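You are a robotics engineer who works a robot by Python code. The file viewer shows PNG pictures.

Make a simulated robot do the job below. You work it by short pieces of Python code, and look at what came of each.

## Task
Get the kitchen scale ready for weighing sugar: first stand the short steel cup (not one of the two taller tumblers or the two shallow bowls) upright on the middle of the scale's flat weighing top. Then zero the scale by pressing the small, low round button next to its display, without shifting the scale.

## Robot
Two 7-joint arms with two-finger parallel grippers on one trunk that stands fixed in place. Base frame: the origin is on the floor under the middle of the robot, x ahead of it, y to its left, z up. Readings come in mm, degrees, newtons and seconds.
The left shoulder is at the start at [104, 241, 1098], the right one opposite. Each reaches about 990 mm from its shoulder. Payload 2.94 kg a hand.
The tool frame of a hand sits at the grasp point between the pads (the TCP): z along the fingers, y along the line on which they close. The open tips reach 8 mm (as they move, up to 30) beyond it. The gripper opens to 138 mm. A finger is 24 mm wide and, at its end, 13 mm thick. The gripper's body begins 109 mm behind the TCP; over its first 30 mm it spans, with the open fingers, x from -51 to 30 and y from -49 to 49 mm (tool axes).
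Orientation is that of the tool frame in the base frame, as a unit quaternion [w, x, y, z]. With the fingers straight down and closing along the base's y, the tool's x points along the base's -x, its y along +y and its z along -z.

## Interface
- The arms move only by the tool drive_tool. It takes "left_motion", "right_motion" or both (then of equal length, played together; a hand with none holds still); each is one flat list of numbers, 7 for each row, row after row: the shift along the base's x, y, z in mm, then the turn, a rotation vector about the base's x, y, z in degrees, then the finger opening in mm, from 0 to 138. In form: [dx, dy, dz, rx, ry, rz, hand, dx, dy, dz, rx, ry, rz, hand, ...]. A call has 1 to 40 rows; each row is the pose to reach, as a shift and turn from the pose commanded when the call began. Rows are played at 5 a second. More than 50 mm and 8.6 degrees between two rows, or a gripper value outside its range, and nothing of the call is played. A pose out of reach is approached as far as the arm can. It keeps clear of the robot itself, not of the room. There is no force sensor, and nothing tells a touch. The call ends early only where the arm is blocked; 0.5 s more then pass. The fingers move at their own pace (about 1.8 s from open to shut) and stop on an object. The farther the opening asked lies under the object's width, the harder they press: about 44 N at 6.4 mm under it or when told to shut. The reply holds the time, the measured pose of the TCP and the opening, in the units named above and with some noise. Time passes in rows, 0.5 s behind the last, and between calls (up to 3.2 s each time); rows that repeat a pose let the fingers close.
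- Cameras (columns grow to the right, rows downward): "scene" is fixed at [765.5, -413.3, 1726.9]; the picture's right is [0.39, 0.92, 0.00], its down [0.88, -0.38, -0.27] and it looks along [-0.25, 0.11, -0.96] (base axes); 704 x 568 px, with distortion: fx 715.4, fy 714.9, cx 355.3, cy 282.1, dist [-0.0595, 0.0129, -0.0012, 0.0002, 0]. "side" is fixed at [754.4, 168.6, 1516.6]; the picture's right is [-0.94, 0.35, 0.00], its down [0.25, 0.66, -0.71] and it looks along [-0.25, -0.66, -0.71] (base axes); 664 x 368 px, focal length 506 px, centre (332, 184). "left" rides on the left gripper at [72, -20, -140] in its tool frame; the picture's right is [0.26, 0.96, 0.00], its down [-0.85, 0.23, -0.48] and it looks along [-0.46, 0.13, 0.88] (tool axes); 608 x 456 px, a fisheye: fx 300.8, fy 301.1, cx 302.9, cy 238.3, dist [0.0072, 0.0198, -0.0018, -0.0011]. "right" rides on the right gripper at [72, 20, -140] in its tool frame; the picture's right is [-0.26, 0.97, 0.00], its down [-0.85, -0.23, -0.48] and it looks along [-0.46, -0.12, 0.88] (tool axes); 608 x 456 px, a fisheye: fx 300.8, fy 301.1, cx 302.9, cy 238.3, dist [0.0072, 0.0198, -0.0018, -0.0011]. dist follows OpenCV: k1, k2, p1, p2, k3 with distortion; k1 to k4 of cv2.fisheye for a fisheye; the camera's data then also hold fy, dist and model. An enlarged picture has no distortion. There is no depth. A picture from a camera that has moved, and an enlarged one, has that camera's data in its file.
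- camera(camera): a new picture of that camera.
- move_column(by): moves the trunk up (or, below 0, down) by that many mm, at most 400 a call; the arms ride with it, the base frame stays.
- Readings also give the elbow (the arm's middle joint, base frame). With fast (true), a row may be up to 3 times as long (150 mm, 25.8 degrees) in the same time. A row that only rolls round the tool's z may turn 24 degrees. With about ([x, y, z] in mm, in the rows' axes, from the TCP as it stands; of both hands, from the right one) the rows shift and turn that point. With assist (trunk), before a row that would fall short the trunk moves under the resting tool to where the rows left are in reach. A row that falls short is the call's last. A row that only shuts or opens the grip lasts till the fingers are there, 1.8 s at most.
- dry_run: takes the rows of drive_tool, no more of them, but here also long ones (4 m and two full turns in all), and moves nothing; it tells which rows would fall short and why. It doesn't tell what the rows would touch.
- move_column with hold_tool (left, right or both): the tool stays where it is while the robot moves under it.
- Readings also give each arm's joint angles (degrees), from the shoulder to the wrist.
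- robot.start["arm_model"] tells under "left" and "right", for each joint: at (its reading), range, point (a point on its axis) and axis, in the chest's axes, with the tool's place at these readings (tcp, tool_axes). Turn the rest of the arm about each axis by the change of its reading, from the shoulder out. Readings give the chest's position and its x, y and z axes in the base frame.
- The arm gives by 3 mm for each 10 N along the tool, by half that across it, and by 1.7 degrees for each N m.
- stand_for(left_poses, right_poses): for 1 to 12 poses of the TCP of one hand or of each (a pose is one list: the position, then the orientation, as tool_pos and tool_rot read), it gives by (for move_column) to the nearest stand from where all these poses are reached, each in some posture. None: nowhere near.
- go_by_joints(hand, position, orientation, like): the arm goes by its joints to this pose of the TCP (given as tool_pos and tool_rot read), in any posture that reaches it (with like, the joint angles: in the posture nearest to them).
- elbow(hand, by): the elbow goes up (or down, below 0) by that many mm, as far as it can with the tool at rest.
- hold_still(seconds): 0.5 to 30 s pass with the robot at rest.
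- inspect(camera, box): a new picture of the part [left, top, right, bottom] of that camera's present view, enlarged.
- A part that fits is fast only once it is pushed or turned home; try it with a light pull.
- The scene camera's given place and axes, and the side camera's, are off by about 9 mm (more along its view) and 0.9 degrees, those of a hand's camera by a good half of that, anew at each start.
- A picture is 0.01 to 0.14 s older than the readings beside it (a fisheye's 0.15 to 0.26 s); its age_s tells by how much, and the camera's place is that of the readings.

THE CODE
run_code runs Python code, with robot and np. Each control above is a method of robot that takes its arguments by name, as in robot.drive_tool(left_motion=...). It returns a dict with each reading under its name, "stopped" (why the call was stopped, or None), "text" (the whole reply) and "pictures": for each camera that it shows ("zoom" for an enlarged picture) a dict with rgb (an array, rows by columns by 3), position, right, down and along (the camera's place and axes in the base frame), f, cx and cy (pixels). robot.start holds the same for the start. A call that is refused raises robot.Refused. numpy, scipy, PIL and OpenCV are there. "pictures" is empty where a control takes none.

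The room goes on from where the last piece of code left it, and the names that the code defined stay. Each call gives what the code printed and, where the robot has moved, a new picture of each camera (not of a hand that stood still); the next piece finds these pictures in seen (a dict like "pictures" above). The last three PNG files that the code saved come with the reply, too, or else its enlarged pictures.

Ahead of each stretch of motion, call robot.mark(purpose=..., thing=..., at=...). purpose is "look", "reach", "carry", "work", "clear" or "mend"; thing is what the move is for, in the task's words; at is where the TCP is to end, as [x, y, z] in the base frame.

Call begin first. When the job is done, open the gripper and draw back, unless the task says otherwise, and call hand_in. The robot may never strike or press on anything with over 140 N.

Request:
begin()

```text
The code runs in /workdir/runs/start0.
clock: 0.0
left_tool_pos: [507.2, -54.5, 1051.6]
left_tool_rot: [0.001, 0.001, 1.0, 0.0]
left_width: 138.1
left_joint angles: [104.7, 31.6, -48.5, 105.2, 106.1, -112.4, 100.8]
left_elbow: [473.3, 273.6, 1167.9]
right_tool_pos: [370.4, -462.6, 1103.6]
right_tool_rot: [0.0, 0.001, 1.0, 0.0]
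right_width: 138.0
right_joint angles: [50.3, 137.1, -18.6, 122.2, 138.7, -92.1, 23.7]
right_elbow: [20.0, -522.2, 1326.5]
trunk travel left (down, up): [-250.0, 484.0]
chest position: [59.8, 0.0, 1078.1]
chest axes: [[0.9862, 0.0001, -0.1655], [0.0, 1.0, 0.0003], [0.1655, -0.0003, 0.9862]]
at 0 s; pictures: scene, right, left, side
```

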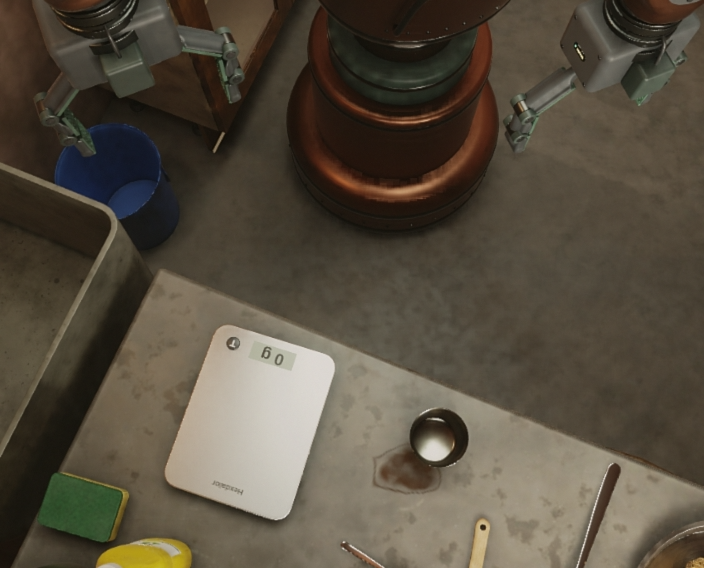

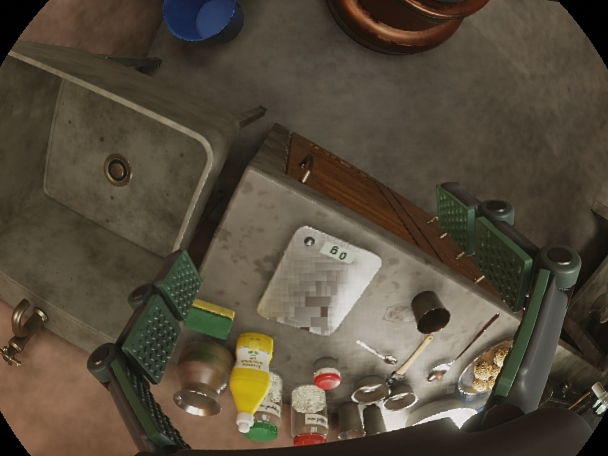

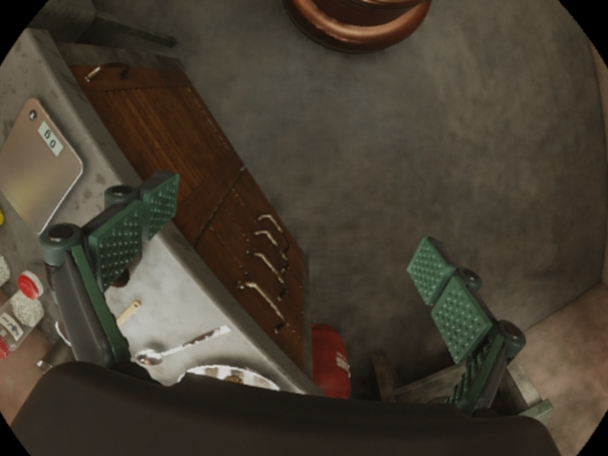

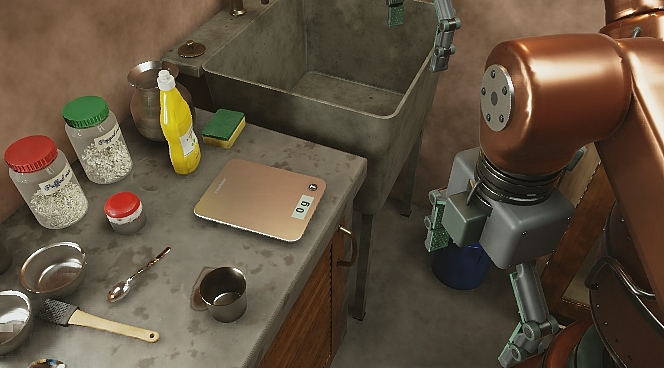

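```python
import json
from PIL import Image
print(robot.start.keys())
for k,v in robot.start['pictures'].items():
    print(k,{a:b for a,b in v.items() if a!='rgb'})
print(robot.start['arm_model'])
def show(rgb,name):
    Image.fromarray(rgb).save(name)
Z={}
Z['s_cup']=robot.inspect(camera='scene',box=[380,380,500,500])['pictures']['zoom']
Z['d_cup']=robot.inspect(camera='side',box=[175,245,275,345])['pictures']['zoom']
Z['r_all']=robot.inspect(camera='right',box=[300,270,520,456])['pictures']['zoom']
for k,v in Z.items():
    print(k,{a:b for a,b in v.items() if a!='rgb'},v['rgb'].shape)
```

```text
dict_keys(['stopped', 'text', 'clock', 'left_tool_pos', 'left_tool_rot', 'left_width', 'left_joint angles', 'left_elbow', 'right_tool_pos', 'right_tool_rot', 'right_width', 'right_joint angles', 'right_elbow', 'trunk travel left (down, up)', 'chest position', 'chest axes', 'pictures', 'arm_model'])
scene {'position': array([ 765.5, -413.3, 1726.9]), 'right': array([0.3927, 0.9197, 0.    ]), 'down': array([ 0.8849, -0.3779, -0.2722]), 'along': array([-0.2503,  0.1069, -0.9622]), 'f': 715.4, 'cx': 355.3, 'cy': 282.1, 'fy': 714.9, 'dist': array([-0.0595,  0.0129, -0.0012,  0.0002,  0.    ]), 'model': 'radial', 'age_s': 0.05}
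right {'position': array([ 297.1, -441.8, 1242.4]), 'right': array([2.632e-01, 9.647e-01, 5.000e-04]), 'down': array([ 0.8488, -0.2318,  0.4752]), 'along': array([ 0.4585, -0.1247, -0.8799]), 'f': 300.8, 'cx': 302.9, 'cy': 238.3, 'fy': 301.1, 'dist': array([ 0.0072,  0.0198, -0.0018, -0.0011]), 'model': 'fisheye', 'age_s': 0.19}
left {'position': array([ 435.7,  -73.8, 1189.3]), 'right': array([-2.637e-01,  9.647e-01, -3.000e-04]), 'down': array([0.8485, 0.2322, 0.4754]), 'along': array([ 0.4587,  0.1251, -0.8798]), 'f': 300.8, 'cx': 302.9, 'cy': 238.3, 'fy': 301.1, 'dist': array([ 0.0072,  0.0198, -0.0018, -0.0011]), 'model': 'fisheye', 'age_s': 0.181}
side {'position': array([ 754.4,  168.6, 1516.6]), 'right': array([-0.9367,  0.3502,  0.    ]), 'down': array([ 0.2479,  0.6632, -0.7062]), 'along': array([-0.2473, -0.6615, -0.708 ]), 'f': 505.5, 'cx': 332.0, 'cy': 184.0, 'age_s': 0.041}
{'left': {'at': [104.65, 31.59, -48.47, 105.16, 106.14, -112.42, 100.8], 'range': [[-66.0, 170.0], [-23.0, 147.0], [-147.0, 147.0], [2.0, 144.0], [-164.0, 164.0], [-115.0, 115.0], [-172.0, 172.0]], 'point': [[19.6, 175.3, 0.0], [40.8, 241.2, 26.1], [146.0, 259.7, 60.7], [392.0, 274.6, 155.4], [394.9, 171.8, 207.0], [403.5, -53.8, 299.4], [412.7, -53.8, 245.2]], 'axis': [[0.0, -0.9554, -0.2952], [-0.2533, -0.2856, 0.9243], [-0.937, -0.1652, -0.3078], [0.3491, -0.4121, -0.8416], [0.2333, 0.9081, -0.3478], [-0.9689, 0.1866, -0.1629], [-0.1657, 0.0002, 0.9862]], 'slides': [False, False, False, False, False, False, False], 'tcp': [446.1, -53.9, 46.0], 'tool_axes': [[-0.9862, -0.0008, -0.1657], [-0.0008, 1.0, -0.0004], [0.1657, -0.0002, -0.9862]]}, 'right': {'at': [50.28, 137.06, -18.61, 122.21, 138.71, -92.11, 23.65], 'range': [[-66.0, 170.0], [-23.0, 147.0], [-147.0, 147.0], [2.0, 144.0], [-164.0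, 164.0], [-115.0, 115.0], [-172.0, 172.0]], 'point': [[19.6, -174.6, 0.1], [36.4, -246.2, 7.7], [-6.6, -328.6, 70.6], [-81.2, -520.7, 235.7], [21.6, -495.8, 281.2], [258.2, -461.6, 329.6], [267.3, -461.6, 275.4]], 'axis': [[-0.0002, -0.9552, 0.2958], [-0.6388, -0.2275, -0.735], [-0.3833, -0.7342, 0.5604], [-0.4284, 0.6789, 0.5964], [0.8967, 0.401, 0.1876], [0.3957, -0.9159, 0.0668], [0.1654, -0.0005, -0.9862]], 'slides': [False, False, False, False, False, False, False], 'tcp': [300.7, -461.7, 76.2], 'tool_axes': [[-0.9862, -0.0001, -0.1654], [0.0, 1.0, -0.0005], [0.1654, -0.0005, -0.9862]]}}
s_cup {'position': array([ 765.5, -413.3, 1726.9]), 'right': array([0.3927, 0.9197, 0.    ]), 'down': array([ 0.8849, -0.3779, -0.2722]), 'along': array([-0.2503,  0.1069, -0.9622]), 'f': 3342.7, 'cx': -46.8, 'cy': -458.7, 'age_s': 0.05} (570, 704, 3)
d_cup {'position': array([ 754.4,  168.6, 1516.6]), 'right': array([-0.9367,  0.3502,  0.    ]), 'down': array([ 0.2479,  0.6632, -0.7062]), 'along': array([-0.2473, -0.6615, -0.708 ]), 'f': 1860.4, 'cx': 725.8, 'cy': -224.5, 'age_s': 0.041} (368, 664, 3)
r_all {'position': array([ 297.1, -441.8, 1242.4]), 'right': array([2.632e-01, 9.647e-01, 5.000e-04]), 'down': array([ 0.8488, -0.2318,  0.4752]), 'along': array([ 0.4585, -0.1247, -0.8799]), 'f': 549.6, 'cx': 6.2, 'cy': -26.5, 'age_s': 0.19} (608, 608, 3)
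at 0 s; pictures: 002_zoom.png, 003_zoom.png, 004_zoom.png
```

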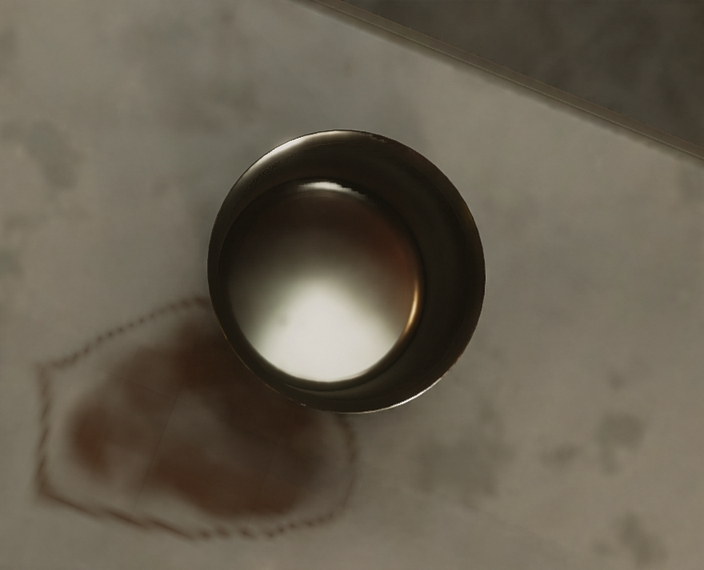

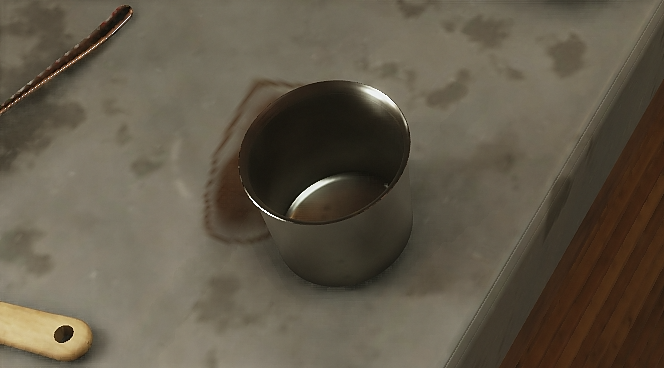

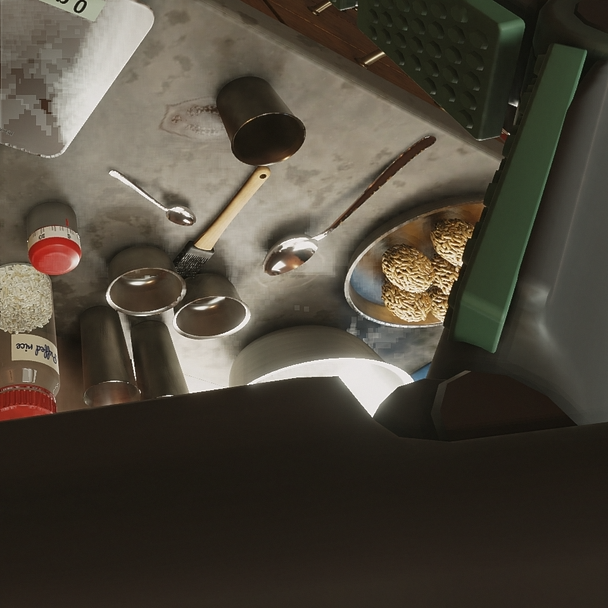

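```python
Z['s_scale']=robot.inspect(camera='scene',box=[140,310,360,530])['pictures']['zoom']
Z['d_scale']=robot.inspect(camera='side',box=[180,145,340,255])['pictures']['zoom']
Z['r_scale']=robot.inspect(camera='right',box=[245,210,395,350])['pictures']['zoom']
for k,v in Z.items():
    print(k,{a:b for a,b in v.items() if a in('f','cx','cy')},v['rgb'].shape)
```

```text
s_cup {'f': 3342.7, 'cx': -46.8, 'cy': -458.7} (570, 704, 3)
d_cup {'f': 1860.4, 'cx': 725.8, 'cy': -224.5} (368, 664, 3)
r_all {'f': 549.6, 'cx': 6.2, 'cy': -26.5} (608, 608, 3)
s_scale {'f': 1822.2, 'cx': 623.7, 'cy': -71.2} (570, 704, 3)
d_scale {'f': 1691.2, 'cx': 572.9, 'cy': 130.5} (368, 664, 3)
r_scale {'f': 1135.9, 'cx': 231.7, 'cy': 131.2} (608, 608, 3)
at 0 s; pictures: 005_zoom.png, 006_zoom.png, 007_zoom.png
```

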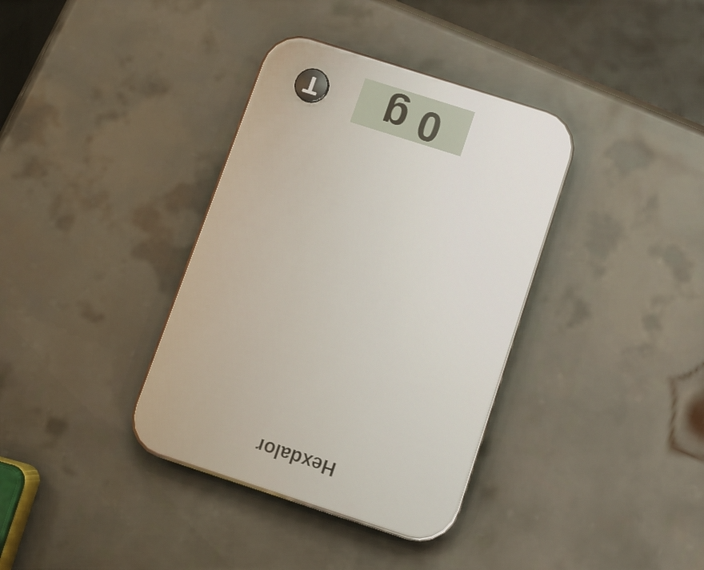

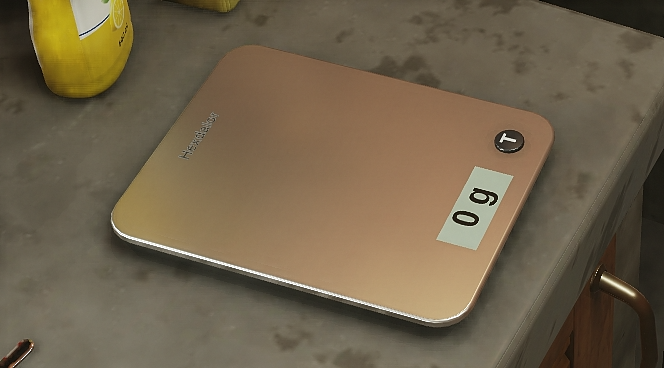

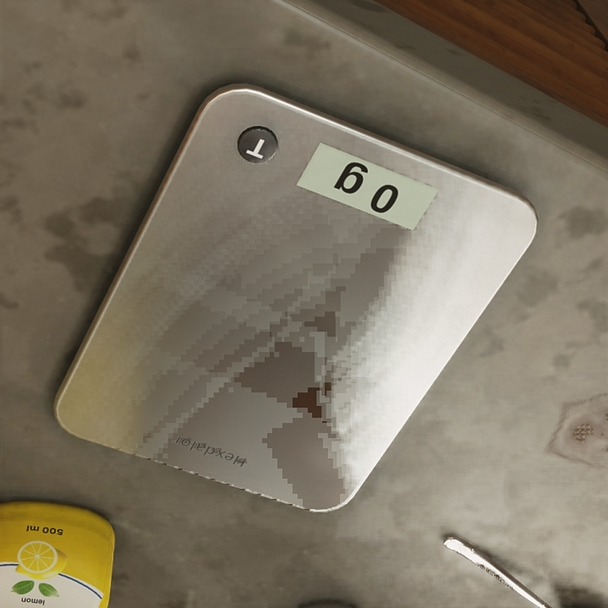

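```python
Z['s_btn']=robot.inspect(camera='scene',box=[205,310,305,390])['pictures']['zoom']
Z['d_btn']=robot.inspect(camera='side',box=[270,165,340,225])['pictures']['zoom']
Z['r_btn']=robot.inspect(camera='right',box=[285,215,360,275])['pictures']['zoom']
for k,v in Z.items():
    print(k,{a:b for a,b in v.items() if a in('f','cx','cy')},v['rgb'].shape)
```

```text
s_cup {'f': 3342.7, 'cx': -46.8, 'cy': -458.7} (570, 704, 3)
d_cup {'f': 1860.4, 'cx': 725.8, 'cy': -224.5} (368, 664, 3)
r_all {'f': 549.6, 'cx': 6.2, 'cy': -26.5} (608, 608, 3)
s_scale {'f': 1822.2, 'cx': 623.7, 'cy': -71.2} (570, 704, 3)
d_scale {'f': 1691.2, 'cx': 572.9, 'cy': 130.5} (368, 664, 3)
r_scale {'f': 1135.9, 'cx': 231.7, 'cy': 131.2} (608, 608, 3)
s_btn {'f': 5004.3, 'cx': 1056.2, 'cy': -192.4} (570, 704, 3)
d_btn {'f': 3100.6, 'cx': 497.6, 'cy': 116.5} (368, 664, 3)
r_btn {'f': 2268.1, 'cx': 152.8, 'cy': 252.6} (608, 608, 3)
at 0 s; pictures: 008_zoom.png, 009_zoom.png, 010_zoom.png
```

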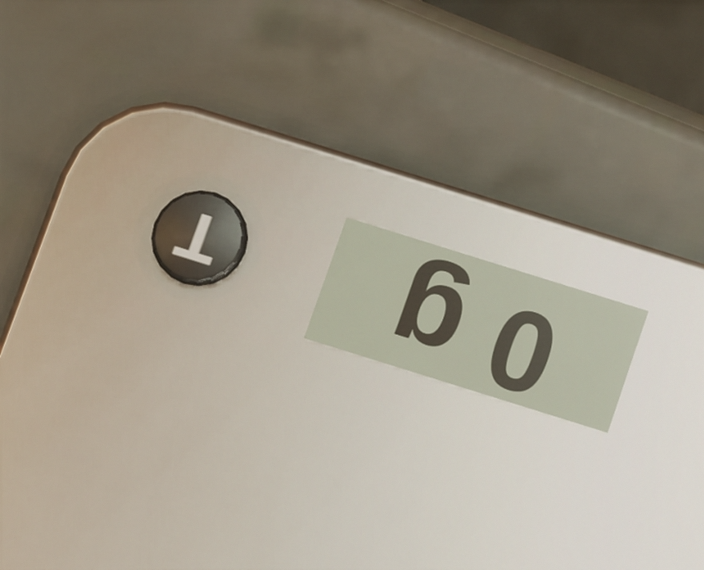

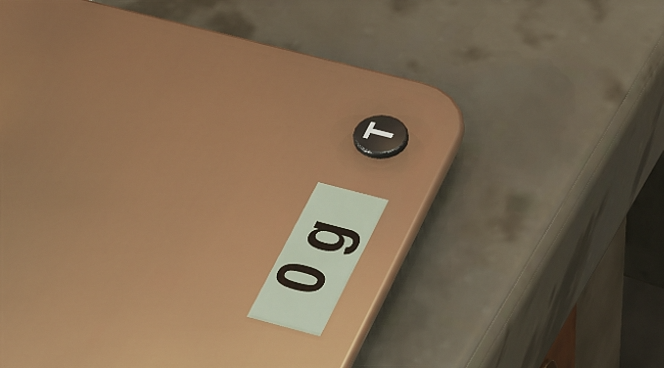

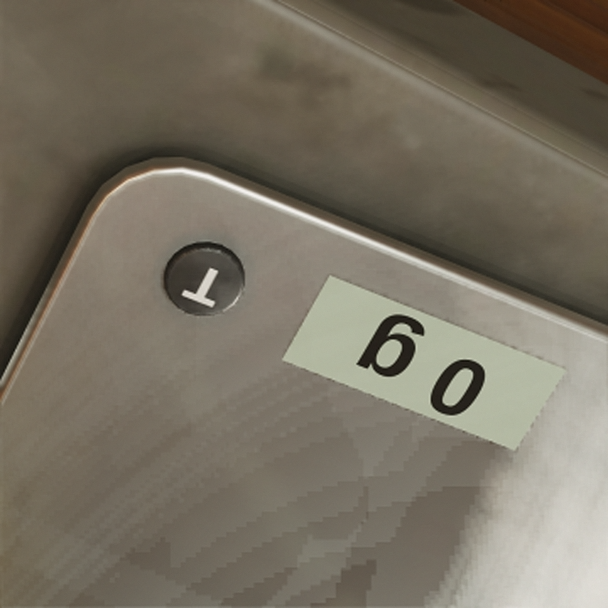

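```python
def ray(P,u,v):
    d=np.array(P['along'])+np.array(P['right'])*(u-P['cx'])/P['f']+np.array(P['down'])*(v-P['cy'])/P['f']
    return np.array(P['position'],float),d/np.linalg.norm(d)
def tri(obs):
    A=np.zeros((3,3));b=np.zeros(3);R=[]
    for k,u,v in obs:
        o,d=ray(Z[k],u,v);M=np.eye(3)-np.outer(d,d);A+=M;b+=M@o;R.append((o,M))
    x=np.linalg.solve(A,b)
    return x.round(1),[round(float(np.linalg.norm(M@(x-o))),1) for o,M in R]
def onz(k,u,v,z):
    o,d=ray(Z[k],u,v);return o+d*(z-o[2])/d[2]
F={'btn':[('s_btn',199.5,238),('d_btn',381,134),('r_btn',204,281)],
'c1':[('s_btn',347,217.5),('d_btn',389,200),('r_btn',330,275)],
'c2':[('s_btn',648,311),('d_btn',321,335),('r_btn',567,370)],
'c3':[('s_btn',608,432),('d_btn',247,317),('r_btn',516,451)],
'c4':[('s_btn',304.5,338),('d_btn',318,182),('r_btn',282,360)],
'cup':[('s_cup',346,271),('d_cup',324,152),('r_all',268,139)],
'hole':[('d_cup',64,333),('r_all',263,174)]}
for k,o in F.items():
    print(k,tri(o), [tri([o[i],o[j]])[0] for i in range(len(o)) for j in range(i)])
```

```text
btn (array([ 540.1, -495.1,  805.4]), [4.1, 6.7, 4.8]) [array([ 545.3, -490. ,  818.1]), array([ 538.1, -493.5,  799.1]), array([ 540.5, -498.7,  802.8])]
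c1 (array([ 546.9, -468.1,  803.8]), [3.8, 6.6, 4.8]) [array([ 551.8, -463.7,  816.1]), array([ 545. , -466.4,  797.2]), array([ 547.2, -471.3,  801.5])]
c2 (array([ 585.1, -422.3,  803.7]), [3.3, 6.2, 4.8]) [array([ 589.2, -419. ,  815.3]), array([ 583.9, -420.1,  796.8]), array([ 585.1, -424.7,  802.2])]
c3 (array([ 603.6, -437.5,  803.4]), [3.3, 6.2, 4.5]) [array([ 607.4, -434.1,  814.7]), array([ 602.2, -435.6,  797.4]), array([ 604.1, -440. ,  801.6])]
c4 (array([ 565.3, -483.5,  803.7]), [3.9, 6.6, 4.6]) [array([ 569.9, -478.9,  816. ]), array([ 563.4, -481.9,  797.9]), array([ 565.9, -486.8,  801.2])]
cup (array([ 755.6, -300.6,  846.1]), [1.6, 5.6, 5.1]) [array([ 757.3, -300.2,  855. ]), array([ 755.8, -297.6,  839.9]), array([ 755.2, -301.6,  845.7])]
hole (array([ 876.8, -289.8,  789.1]), [6.4, 6.4]) [array([ 876.8, -289.8,  789.1])]
at 0 s; pictures: none, as the robot has not moved
```

```python
Z['l_scale']=robot.inspect(camera='left',box=[0,90,100,240])['pictures']['zoom']
Z['s_ut']=robot.inspect(camera='scene',box=[320,400,640,568])['pictures']['zoom']
Z['s_sp']=robot.inspect(camera='scene',box=[20,440,200,568])['pictures']['zoom']
for k in ['l_scale','s_ut','s_sp']:
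    v=Z[k];print(k,{a:b for a,b in v.items() if a!='rgb'},v['rgb'].shape)
for n,(u,v) in dict(a=(283,25),b=(582,117),c=(445,552),d=(125,440)).items():
    print(n,onz('s_scale',u,v,804))
```

```text
l_scale {'position': array([ 435.7,  -73.8, 1189.3]), 'right': array([-2.637e-01,  9.647e-01, -3.000e-04]), 'down': array([0.8485, 0.2322, 0.4754]), 'along': array([ 0.4587,  0.1251, -0.8798]), 'f': 662.2, 'cx': 1132.4, 'cy': 577.9, 'age_s': 0.181} (608, 608, 3)
s_ut {'position': array([ 765.5, -413.3, 1726.9]), 'right': array([0.3927, 0.9197, 0.    ]), 'down': array([ 0.8849, -0.3779, -0.2722]), 'along': array([-0.2503,  0.1069, -0.9622]), 'f': 1545.6, 'cx': 77.0, 'cy': -71.8, 'age_s': 0.05} (570, 704, 3)
s_sp {'position': array([ 765.5, -413.3, 1726.9]), 'right': array([0.3927, 0.9197, 0.    ]), 'down': array([ 0.8849, -0.3779, -0.2722]), 'along': array([-0.2503,  0.1069, -0.9622]), 'f': 2694.1, 'cx': 1292.4, 'cy': -548.3, 'age_s': 0.05} (570, 704, 3)
a [ 503.71674047 -493.63665621  804.        ]
b [ 609.03621211 -369.6643475   804.        ]
c [ 777.59325741 -511.71828395  804.        ]
d [ 668.17319044 -636.1863535   804.        ]
at 0 s; pictures: 011_zoom.png, 012_zoom.png, 013_zoom.png
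```

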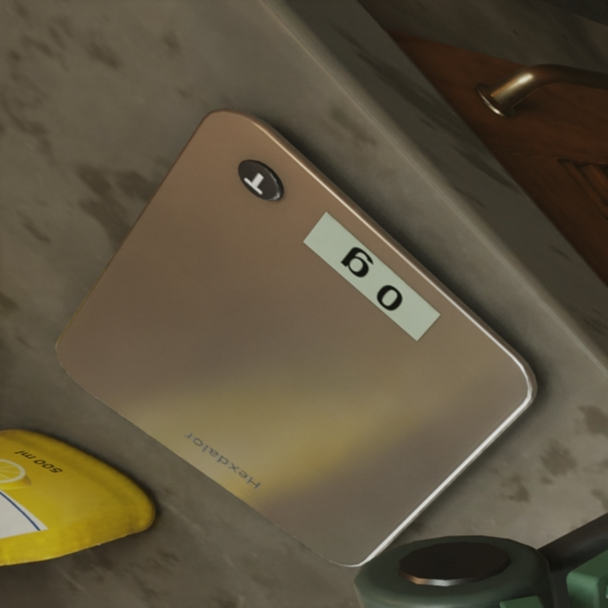

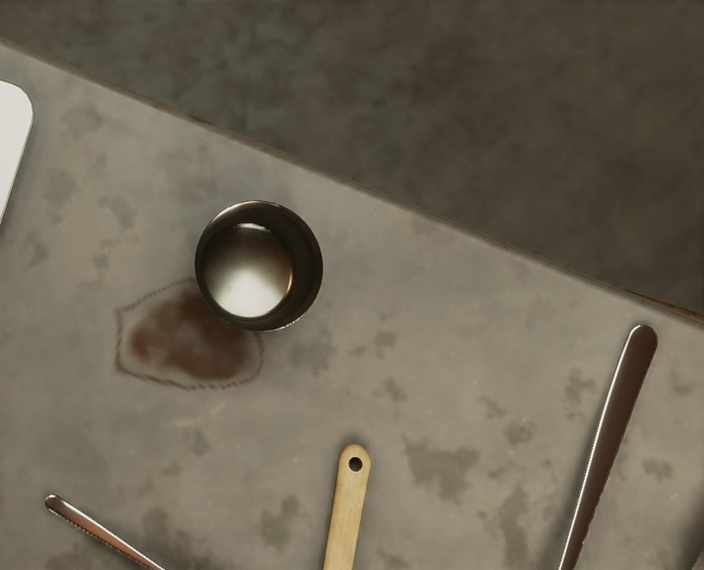

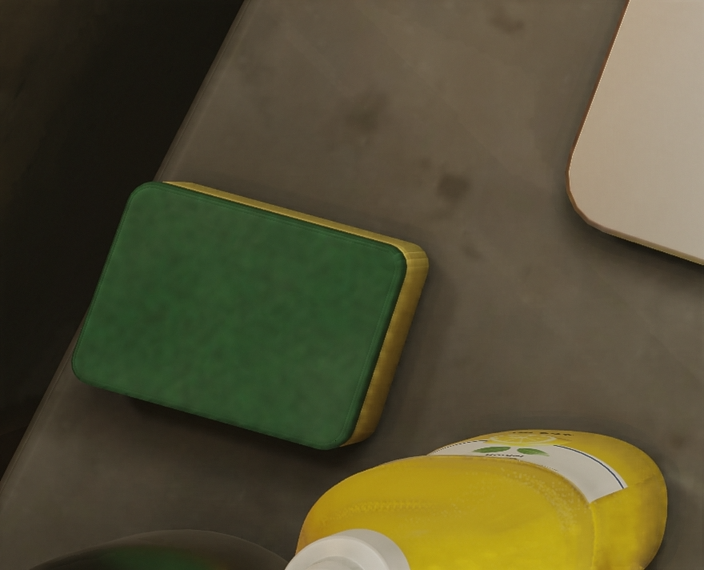

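```python
from scipy.optimize import least_squares
from scipy.spatial.transform import Rotation as Rot
import cv2
def camname(k): return {'s':'scene','d':'side','r':'right','l':'left'}[k[0]]
def axes(P): return np.array([P['right'],P['down'],P['along']],float).T
def corr(P,c):
    A=axes(P); return np.array(P['position'],float)+A@c[:3], A@Rot.from_rotvec(np.radians(c[3:])).as_matrix()
def proj(P,c,X):
    o,A=corr(P,c); q=(np.atleast_2d(X)-o)@A
    return np.c_[P['cx']+P['f']*q[:,0]/q[:,2],P['cy']+P['f']*q[:,1]/q[:,2]],q[:,2]
CN=['scene','side','right','left']
SIG={'scene':[4,4,7,.52,.52,.52],'side':[4,4,7,.52,.52,.52],'right':[2.5,2.5,4,.3,.3,.3],'left':[2.5,2.5,4,.3,.3,.3]}
F['btn'].append(('l_scale',260,180));F['c1'].append(('l_scale',327,212));F['c2'].append(('l_scale',440,315));F['c3'].append(('l_scale',418,340));F['c4'].append(('l_scale',303.5,241))
F['hole'].append(('s_ut',355.5,464))
F['stainA']=[('s_cup',40,495),('r_all',160,129),('d_cup',258,80)]
def BA(F,extra=None,mm=0.4):
    names=list(F); X0=np.array([tri(F[n])[0] for n in names])
    def res(p):
        C={n:p[6*i:6*i+6] for i,n in enumerate(CN)}; X=dict(zip(names,p[24:].reshape(-1,3)))
        r=[C[n]/SIG[n] for n in CN]
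        for n in names:
            for k,u,v in F[n]:
                uv,d=proj(Z[k],C[camname(k)],X[n]); e=(uv[0]-[u,v])
                s=np.hypot(0.8,mm*Z[k]['f']/d[0]); r.append(e/s*(0.4 if n in('cup','stainA') else 1))
        if extra: r.append(np.array(extra(C,X)))
        return np.concatenate(r)
    s=least_squares(res,np.r_[np.zeros(24),X0.ravel()],loss='soft_l1',f_scale=3)
    cov=np.linalg.inv(s.jac.T@s.jac); sd=np.sqrt(np.diag(cov))
    C={n:s.x[6*i:6*i+6] for i,n in enumerate(CN)}; X=dict(zip(names,s.x[24:].reshape(-1,3)))
    for n in CN: print(n,C[n].round(2))
    for i,n in enumerate(names):
        print(n,X[n].round(1),sd[24+3*i:27+3*i].round(1),[(k,(proj(Z[k],C[camname(k)],X[n])[0][0]-[u,v]).round(1).tolist()) for k,u,v in F[n]])
    return C,X
flat=lambda C,X:[(X[a][2]-X['c1'][2])/0.2 for a in('c2','c3','c4')]
C,X=BA(F,flat)
print(robot.dry_run(right_motion=[385,162,-280,0,0,0,110, 385,162,-240,0,0,0,70, 270,-40,-240,0,0,0,70,170,-33,-270,0,0,0,0])['text'])
```

```text
scene [-0.67 -0.22  1.37  0.15 -0.41 -0.32]
side [ 1.41 -0.07  0.91 -0.    0.46 -0.17]
right [-0.68  0.18  1.16 -0.17 -0.11  0.32]
left [ 0.66  0.95 -0.22 -0.    0.05 -0.2 ]
btn [ 535.5 -496.6  806.5] [2.8 3.2 5.1] [('s_btn', [-0.8, 0.1]), ('d_btn', [0.3, 1.0]), ('r_btn', [0.4, 0.1]), ('l_scale', [-0.5, 0.2])]
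c1 [ 542.3 -469.8  805.1] [2.8 3.  5. ] [('s_btn', [0.3, 0.3]), ('d_btn', [0.1, 0.4]), ('r_btn', [0.1, 0.3]), ('l_scale', [-0.2, -0.3])]
c2 [ 580.4 -424.2  805.2] [2.9 2.8 5. ] [('s_btn', [0.5, -0.7]), ('d_btn', [-1.1, -0.1]), ('r_btn', [-0.7, -0.0]), ('l_scale', [0.6, -0.7])]
c3 [ 598.7 -439.3  805.1] [3.  2.9 5. ] [('s_btn', [0.7, -0.0]), ('d_btn', [0.0, -1.4]), ('r_btn', [0.2, -0.7]), ('l_scale', [-0.1, 0.6])]
c4 [ 560.6 -485.2  805.1] [2.9 3.1 5. ] [('s_btn', [-0.6, 0.6]), ('d_btn', [0.6, -0.3]), ('r_btn', [0.2, -0.2]), ('l_scale', [0.3, 0.4])]
cup [ 750.4 -303.1  846.9] [3.6 2.8 5. ] [('s_cup', [0.8, -0.2]), ('d_cup', [-0.2, -0.4]), ('r_all', [-0.4, -0.3])]
hole [ 871.8 -291.5  790.8] [4.4 3.  5.5] [('d_cup', [0.3, 0.5]), ('r_all', [-0.2, 0.7]), ('s_ut', [-0.2, -0.1])]
stainA [ 771.3 -396.4  786.4] [3.9 3.2 5.6] [('s_cup', [0.3, -0.5]), ('r_all', [-0.0, -0.7]), ('d_cup', [-0.8, -0.4])]
every row is in reach
at 0 s; pictures: scene, side
```

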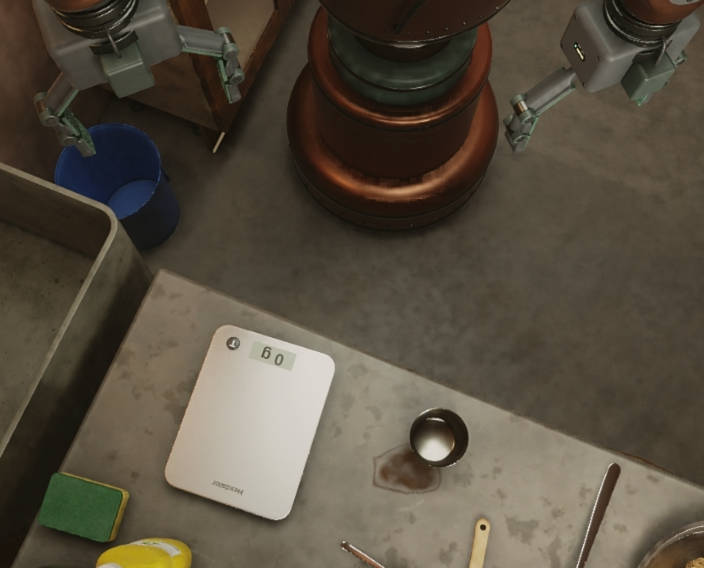

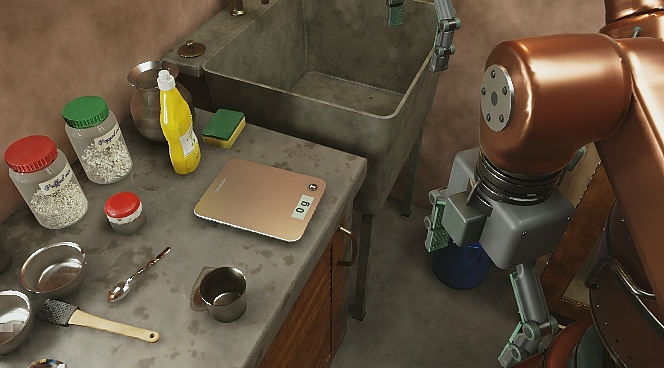

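```python
from scipy.interpolate import CubicSpline, PchipInterpolator
cmd=np.array(robot.start['right_tool_pos'],float); wid=138.
def path(pts,w,step=38,n=None,kind='bez'):
    """smooth rows from the present command through a Bezier with control points pts"""
    global cmd,wid
    P=np.array([cmd]+[np.array(p,float) for p in pts])
    t=np.linspace(0,1,400)[:,None]; Q=[np.repeat(p[None],400,0) for p in P]
    while len(Q)>1: Q=[a*(1-t)+b*t for a,b in zip(Q[:-1],Q[1:])]
    Q=Q[0]; s=np.r_[0,np.cumsum(np.linalg.norm(np.diff(Q,axis=0),axis=1))]
    if n is None: n=max(3,int(np.ceil(s[-1]/step*1.35)))
    u=np.linspace(0,1,n+1)[1:]; e=0.65*(3*u**2-2*u**3)+0.35*u
    R=np.c_[[np.interp(e*s[-1],s,Q[:,i]) for i in range(3)]].T
    W=wid+(w-wid)*u
    return np.c_[R-cmd,np.zeros((n,3)),W]
def go(rows):
    global cmd,wid,last
    last=robot.drive_tool(right_motion=[round(float(x),2) for x in np.ravel(rows)])
    cmd=cmd+rows[-1][:3]; wid=float(rows[-1][6])
    print(last['stopped'],'cmd',cmd.round(1),{k:last[k] for k in last if k.startswith('right') or k.startswith('chest') or k=='clock'})
    return last
tgt=[750,-303,915]
rows=path([[560,-385,1070],[740,-307,1010],tgt],110)
print(rows.round(1))
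robot.mark(purpose='reach',thing='short steel cup',at=tgt)
r=go(rows)
```

```text
[[  11.7    4.8   -2.1    0.     0.     0.   136.4]
 [  28.5   11.7   -5.3    0.     0.     0.   134.7]
 [  49.7   20.5   -9.5    0.     0.     0.   133.1]
 [  74.7   30.8  -14.8    0.     0.     0.   131.4]
 [ 102.5   42.3  -21.2    0.     0.     0.   129.8]
 [ 132.6   54.9  -28.9    0.     0.     0.   128.1]
 [ 164.2   68.1  -37.7    0.     0.     0.   126.5]
 [ 196.5   81.7  -47.9    0.     0.     0.   124.8]
 [ 228.8   95.4  -59.5    0.     0.     0.   123.2]
 [ 260.1  108.7  -72.6    0.     0.     0.   121.5]
 [ 289.8  121.3  -87.2    0.     0.     0.   119.9]
 [ 316.7  132.8 -103.5    0.     0.     0.   118.2]
 [ 339.9  142.7 -121.2    0.     0.     0.   116.6]
 [ 358.2  150.5 -140.1    0.     0.     0.   114.9]
 [ 370.6  155.8 -159.1    0.     0.     0.   113.3]
 [ 377.2  158.6 -176.1    0.     0.     0.   111.6]
 [ 379.6  159.6 -188.6    0.     0.     0.   110. ]]
None cmd [ 750. -303.  915.] {'clock': 4.2, 'right_tool_pos': [660.6, -341.7, 1017.7], 'right_tool_rot': [0.001, 0.002, 1.0, -0.001], 'right_width': 117.7, 'right_joint angles': [-63.6, 146.9, 88.1, 80.6, 113.2, -93.3, 36.2], 'right_elbow': [324.8, -467.8, 1240.6], 'right hand out of reach, approached as far as the arm can': 'row 12 (row 12: joint 2 at its end (1 is at the shoulder); short by 32.0 mm and 0.0 degrees)', "right joints allow a turn about the tool's z of": [130.0, -210.0], 'chest position': [58.8, -1.9, 1082.0], 'chest axes': [[0.9866, 0.0001, -0.1632], [0.0, 1.0, 0.0004], [0.1632, -0.0004, 0.9866]]}
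at 4 s; pictures: scene, right, side
```

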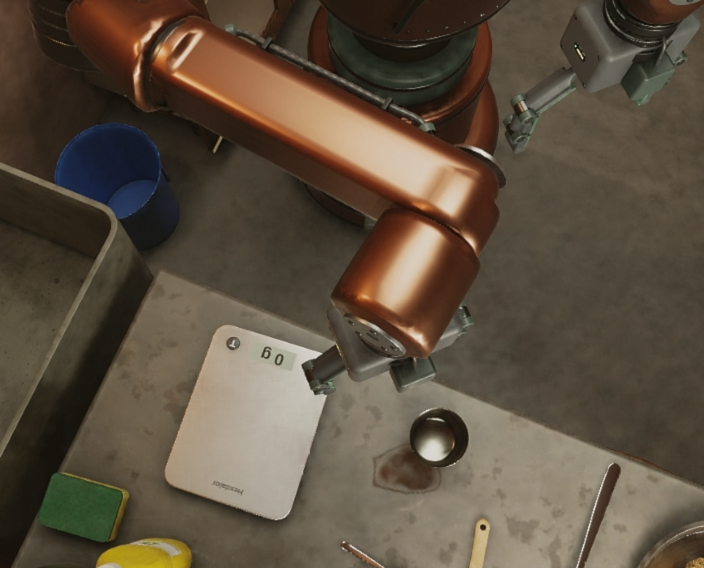

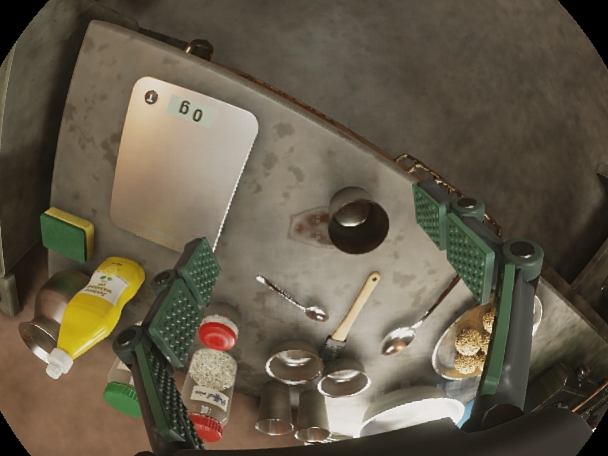

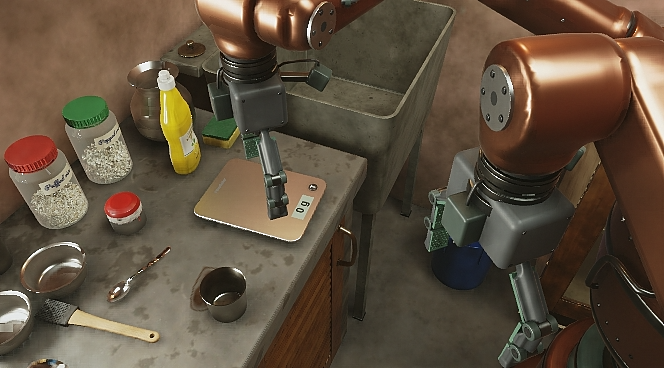

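```python
print(last['text'])
here=np.array(last['right_tool_pos'])
print(robot.dry_run(right_motion=[*(np.array(tgt)-here),0,0,0,110])['text'])
AM=robot.start['arm_model']['right']
def fk(q,rd):
    R=np.eye(3);t=np.zeros(3);pts=[]
    for i in range(7):
        a=np.array(AM['axis'][i]);a=a/np.linalg.norm(a);p=np.array(AM['point'][i])
        pts.append(R@p+t)
        Ri=Rot.from_rotvec(a*np.radians(q[i]-AM['at'][i])).as_matrix()
        t=t+R@(p-Ri@p);R=R@Ri
    Cx=np.array(rd['chest axes']).T;cp=np.array(rd['chest position'])
    return cp+Cx@(R@AM['tcp']+t),Cx@R@np.array(AM['tool_axes']).T,[cp+Cx@p for p in pts]
p,R,pts=fk(last['right_joint angles'],last);print(p,R.round(3),np.round(pts))
Z['r2_scale']=robot.inspect(camera='right',box=[95,65,275,265])['pictures']['zoom']
Z['r2_btn']=robot.inspect(camera='right',box=[130,70,230,140])['pictures']['zoom']
Z['r2_cup']=robot.inspect(camera='right',box=[280,170,400,295])['pictures']['zoom']
```

```text
clock: 4.2
left_tool_pos: [507.3, -54.6, 1051.7]
left_tool_rot: [0.001, 0.0, 1.0, 0.0]
left_width: 138.1
left_joint angles: [104.3, 31.5, -48.7, 105.2, 105.9, -112.3, 100.7]
left_elbow: [469.5, 271.8, 1168.8]
right_tool_pos: [660.6, -341.7, 1017.7]
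right_tool_rot: [0.001, 0.002, 1.0, -0.001]
right_width: 117.7
right_joint angles: [-63.6, 146.9, 88.1, 80.6, 113.2, -93.3, 36.2]
right_elbow: [324.8, -467.8, 1240.6]
right hand out of reach, approached as far as the arm can: row 12 (row 12: joint 2 at its end (1 is at the shoulder); short by 32.0 mm and 0.0 degrees)
right joints allow a turn about the tool's z of: [130.0, -210.0]
trunk travel left (down, up): [-250.0, 484.0]
chest position: [58.8, -1.9, 1082.0]
chest axes: [[0.9866, 0.0001, -0.1632], [0.0, 1.0, 0.0004], [0.1632, -0.0004, 0.9866]]
right hand would fall short: row 1 (row 1: joint 1, 2 at its end (1 is at the shoulder); short by 139.0 mm and 0.0 degrees; another posture of the arm reaches the last pose; with assist the robot looks for a place from which the rows are in reach)
[ 659.7109933  -342.7605251  1018.46653919] [[-1.     0.004  0.002]
 [ 0.004  1.    -0.   ]
 [-0.002 -0.    -1.   ]] [[  78. -176. 1079.]
 [  61. -247. 1093.]
 [ 133. -320. 1138.]
 [ 325. -468. 1243.]
 [ 431. -427. 1262.]
 [ 659. -343. 1275.]
 [ 659. -343. 1220.]]
at 4 s; pictures: scene, side, 019_zoom.png, 020_zoom.png, 021_zoom.png
```

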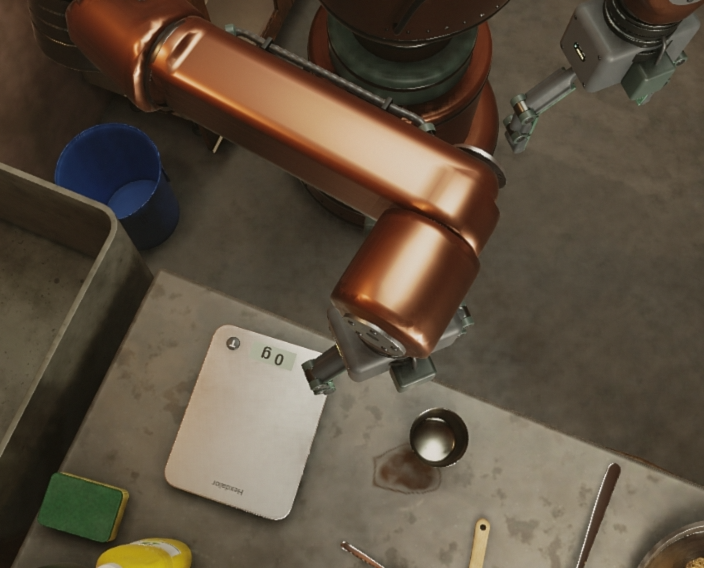

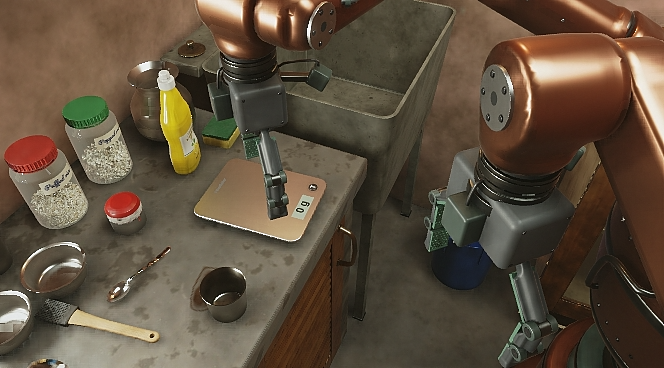

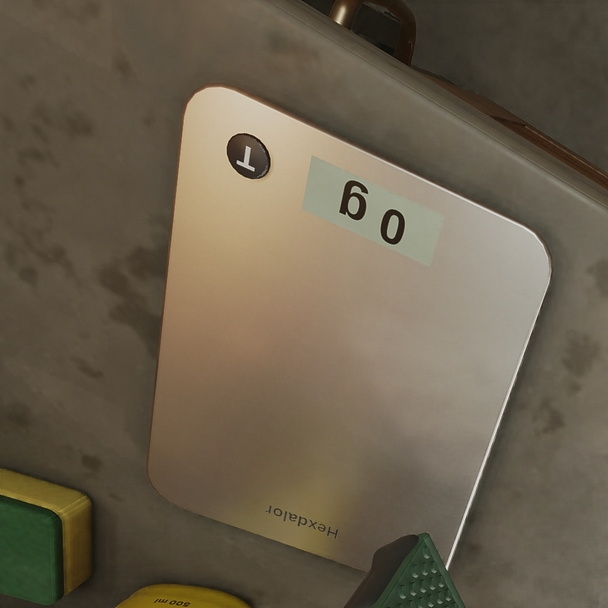

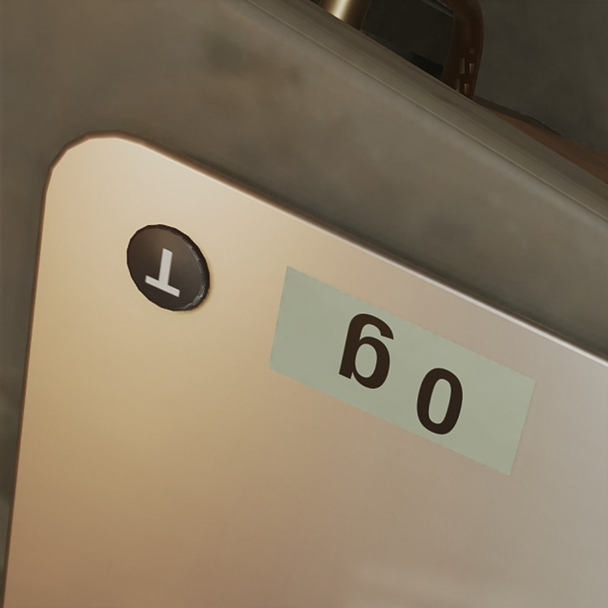

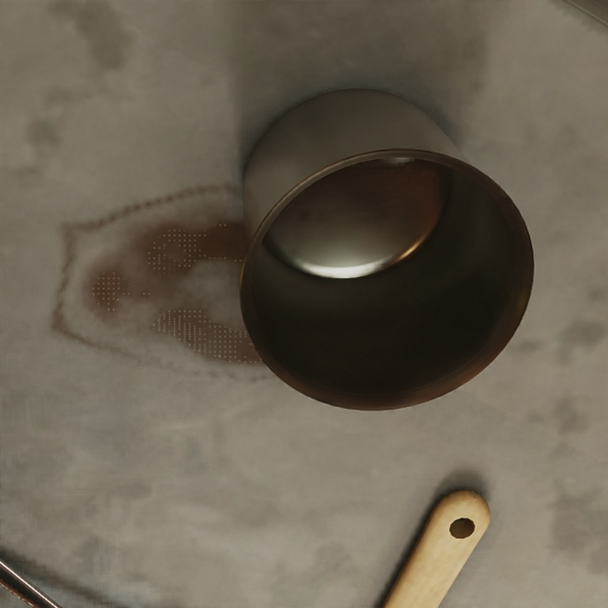

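```python
lo,hi=np.array(AM['range']).T
Rd=np.diag([-1.,1,-1])
def ik(p,q0,rd,wq=0.02):
    def res(q):
        a,R,_=fk(q,rd);return np.r_[a-p,300*Rot.from_matrix(R@Rd.T).as_rotvec(),wq*(q-q0)]
    s=least_squares(res,np.clip(q0,lo+1,hi-1),bounds=(lo,hi));return s.x,np.linalg.norm(s.fun[:6])
q0=np.array(last['right_joint angles'])
for p in ([750,-303,960],[750,-303,830],[640,-505,850],[536,-497,835]):
    for qs in (q0,np.array([110,50,-80,70,110,-95,40.]),np.array([100,40,-50,70,130,-100,40.])):
        q,e=ik(np.array(p,float),qs,last);print(p,q.round(),round(e,1),fk(q,last)[2][3].round())
for p in ([750,-303,1000],[750,-303,960]):
    q1,e=ik(np.array(p,float),np.array([100,50,-70,70,110,-95,40.]),last);print(q1.round(),e)
    for t in np.linspace(0,1,11):
        a,R,pts=fk(q0+(q1-q0)*t,last);print(round(t,1),a.round(),R[:,2].round(2),pts[3].round())
F['btn'].append(('r2_btn',166,267));F['c1'].append(('r2_btn',288,265.5));F['c2'].append(('r2_btn',535.5,381));F['c3'].append(('r2_btn',511,476));F['c4'].append(('r2_btn',270,367))
F['hole'].append(('r2_cup',462,528));F['stainA'].append(('r2_cup',56,332));F['cup'].append(('r2_cup',386,276))
C,X=BA(F,flat)
```

```text
[750, -303, 960] [-66. 147.  83.  85. 110. -77.  38.] 72.5 [ 329. -472. 1231.]
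[750, -303, 960] [105.  58. -83.  72. 105. -92.  36.] 0.0 [ 415. -429. 1197.]
[750, -303, 960] [ 97.  57. -68.  73.  96. -99.  38.] 0.0 [ 421. -434. 1159.]
[750, -303, 830] [-66. 147.  67.  93. 109. -58.  40.] 90.9 [ 329. -475. 1223.]
[750, -303, 830] [ 96.  57. -86.  76. 100. -80.  38.] 0.0 [ 422. -438. 1141.]
[750, -303, 830] [ 87.  55. -72.  76.  92. -88.  39.] 0.0 [ 420. -445. 1100.]
[640, -505, 850] [-66. 141.  59.  80. 119. -68.  16.] 0.0 [ 300. -508. 1220.]
[640, -505, 850] [ 92.  85. -89.  92. 103. -78.  25.] 0.0 [ 291. -560. 1173.]
[640, -505, 850] [ 76.  83. -65.  92.  96. -86.  26.] 0.0 [ 288. -570. 1128.]
[536, -497, 835] [-66. 123.  63. 106. 106. -68.  29.] 0.0 [ 207. -571. 1214.]
[536, -497, 835] [ 92.  99. -93. 114. 100. -72.  32.] 0.0 [ 205. -593. 1191.]
[536, -497, 835] [ 71.  98. -68. 114.  98. -77.  33.] 0.0 [ 200. -600. 1166.]
[ 104.   57.  -74.   70.  101. -100.   36.] 0.0006915681186289977
0.0 [ 660. -343. 1018.] [ 0. -0. -1.] [ 325. -468. 1243.]
0.1 [ 640. -466. 1102.] [ 0.12 -0.11 -0.99] [ 263. -499. 1284.]
0.2 [ 592. -578. 1149.] [ 0.19 -0.14 -0.97] [ 200. -534. 1291.]
0.3 [ 538. -665. 1146.] [ 0.23 -0.1  -0.97] [ 152. -567. 1266.]
0.4 [ 507. -715. 1097.] [ 0.25  0.   -0.97] [ 130. -595. 1219.]
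0.5 [ 514. -718. 1025.] [ 0.24  0.14 -0.96] [ 140. -612. 1165.]
0.6 [ 555. -674.  959.] [ 0.19  0.26 -0.94] [ 182. -612. 1117.]
0.7 [ 616. -593.  918.] [ 0.11  0.34 -0.93] [ 246. -593. 1092.]
0.8 [ 676. -492.  914.] [ 0.02  0.33 -0.94] [ 317. -553. 1096.]
0.9 [ 721. -390.  942.] [-0.03  0.21 -0.98] [ 380. -496. 1132.]
1.0 [ 750. -303. 1000.] [ 0.  0. -1.] [ 418. -425. 1194.]
[101.  58. -75.  73. 100. -96.  37.] 0.0011298562239367136
0.0 [ 660. -343. 1018.] [ 0. -0. -1.] [ 325. -468. 1243.]
0.1 [ 641. -465. 1098.] [ 0.12 -0.11 -0.99] [ 264. -499. 1283.]
0.2 [ 594. -577. 1143.] [ 0.19 -0.14 -0.97] [ 202. -533. 1290.]
0.3 [ 542. -664. 1138.] [ 0.23 -0.11 -0.97] [ 154. -567. 1266.]
0.4 [ 511. -714. 1089.] [ 0.24 -0.02 -0.97] [ 130. -595. 1220.]
0.5 [ 516. -718. 1015.] [ 0.23  0.11 -0.97] [ 139. -612. 1165.]
0.6 [ 555. -675.  945.] [ 0.19  0.24 -0.95] [ 178. -613. 1117.]
0.7 [ 614. -595.  900.] [ 0.11  0.32 -0.94] [ 240. -595. 1088.]
0.8 [ 673. -493.  889.] [ 0.02  0.31 -0.95] [ 311. -558. 1088.]
0.9 [ 719. -390.  911.] [-0.03  0.2  -0.98] [ 375. -502. 1119.]
1.0 [ 750. -303.  960.] [-0.  0. -1.] [ 418. -433. 1176.]
scene [-0.57 -0.38 -4.47 -0.02 -0.31 -0.37]
side [ 1.03  0.65 -4.7  -0.09  0.33  0.06]
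right [-2.95 -1.24  3.34 -0.48  0.16  0.35]
left [ 1.6   2.2   0.39 -0.09  0.12 -0.27]
btn [ 538.2 -497.3  804.1] [2.5 2.6 3. ] [('s_btn', [-0.8, -0.6]), ('d_btn', [0.5, 0.7]), ('r_btn', [0.1, -0.1]), ('l_scale', [-0.7, -0.2]), ('r2_btn', [1.2, 1.0])]
c1 [ 545.2 -470.3  802.6] [2.4 2.6 3.1] [('s_btn', [0.2, 0.4]), ('d_btn', [-0.0, 0.1]), ('r_btn', [0.1, 0.4]), ('l_scale', [-0.2, -0.3]), ('r2_btn', [0.2, -0.3])]
c2 [ 583.6 -424.4  802.7] [2.4 2.5 3.1] [('s_btn', [0.0, -0.1]), ('d_btn', [-1.2, -0.1]), ('r_btn', [-0.5, 0.2]), ('l_scale', [0.7, -0.4]), ('r2_btn', [-0.1, -0.8])]
c3 [ 602.1 -439.6  802.6] [2.4 2.5 3.1] [('s_btn', [0.6, 0.4]), ('d_btn', [-0.0, -1.0]), ('r_btn', [0.4, -0.4]), ('l_scale', [0.0, 0.9]), ('r2_btn', [-0.6, -0.8])]
c4 [ 563.6 -485.7  802.6] [2.4 2.6 3.1] [('s_btn', [-0.2, 0.2]), ('d_btn', [0.7, -0.1]), ('r_btn', [0.3, -0.3]), ('l_scale', [0.4, 0.3]), ('r2_btn', [-0.8, 0.6])]
cup [ 754.3 -302.2  844.7] [2.4 2.4 3.8] [('s_cup', [-0.0, -1.8]), ('d_cup', [1.6, 1.2]), ('r_all', [-0.4, -1.0]), ('r2_cup', [-0.9, 5.1])]
hole [ 877.3 -290.5  790.8] [2.8 2.4 4.3] [('d_cup', [-0.0, 0.2]), ('r_all', [0.1, 1.6]), ('s_ut', [0.0, 0.1]), ('r2_cup', [-0.3, -1.2])]
stainA [ 776.1 -396.2  785.4] [2.6 2.7 4.2] [('s_cup', [0.8, -0.4]), ('r_all', [0.2, -0.0]), ('d_cup', [-1.0, -0.2]), ('r2_cup', [-0.8, -0.9])]
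at 4 s; pictures: none, as the robot has not moved
```

```python
def undist(P,u,v):
    K=np.array([[P['f'],0,P['cx']],[0,P.get('fy',P['f']),P['cy']],[0,0,1]]);pt=np.array([[[u,v]]],float)
    if P.get('model')=='fisheye': x=cv2.fisheye.undistortPoints(pt,K,np.array(P['dist']))[0,0]
    elif 'dist' in P: x=cv2.undistortPoints(pt,K,np.array(P['dist']))[0,0]
    else: return u,v
    return P['cx']+P['f']*x[0],P['cy']+P['f']*x[1]
Z['r2']=last['pictures']['right'];Z['d0']=robot.start['pictures']['side']
for n,a,b in [('bottle',(165,73),(52,372)),('red jar',(30,148),(205,429)),('green jar',(85,107),(120,402)),('timer',(123,203),(218,336))]:
    print(n,tri([('d0',*a),('r2',*undist(Z['r2'],*b))]))
print(robot.stand_for(right_poses=[[754,-302,830,0,0,1,0],[642,-505,850,0,0,1,0],[538,-497,830,0,0,1,0]])['text'])
```

```text
Traceback (most recent call last):
  File "code10", line 7, in <module>
    Z['r2']=last['pictures']['right'];Z['d0']=robot.start['pictures']['side']
            ~~~~~~~~~~~~~~~~^^^^^^^^^
KeyError: 'right'
at 4 s; pictures: none, as the robot has not moved
```

```python
Z['r2']=robot.camera(camera='right')['pictures']['right'];Z['d0']=robot.start['pictures']['side']
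for n,a,b in [('bottle',(165,73),(52,372)),('red jar',(30,148),(205,429)),('green jar',(85,107),(120,402)),('timer',(123,203),(218,336))]:
    print(n,tri([('d0',*a),('r2',*undist(Z['r2'],*b))]))
print(robot.stand_for(right_poses=[[754,-302,830,0,0,1,0],[642,-505,850,0,0,1,0],[538,-497,830,0,0,1,0]])['text'])
```

```text
bottle (array([ 761.6, -683.5, 1005.8]), [0.3, 0.3])
red jar (array([1006.5, -612.3,  945.2]), [9.7, 9.7])
green jar (array([ 921.1, -733. ,  936.9]), [0.1, 0.1])
timer (array([ 890.3, -547.5,  837.2]), [4.7, 4.7])
by: -200.0
at 4 s; pictures: scene, side
```

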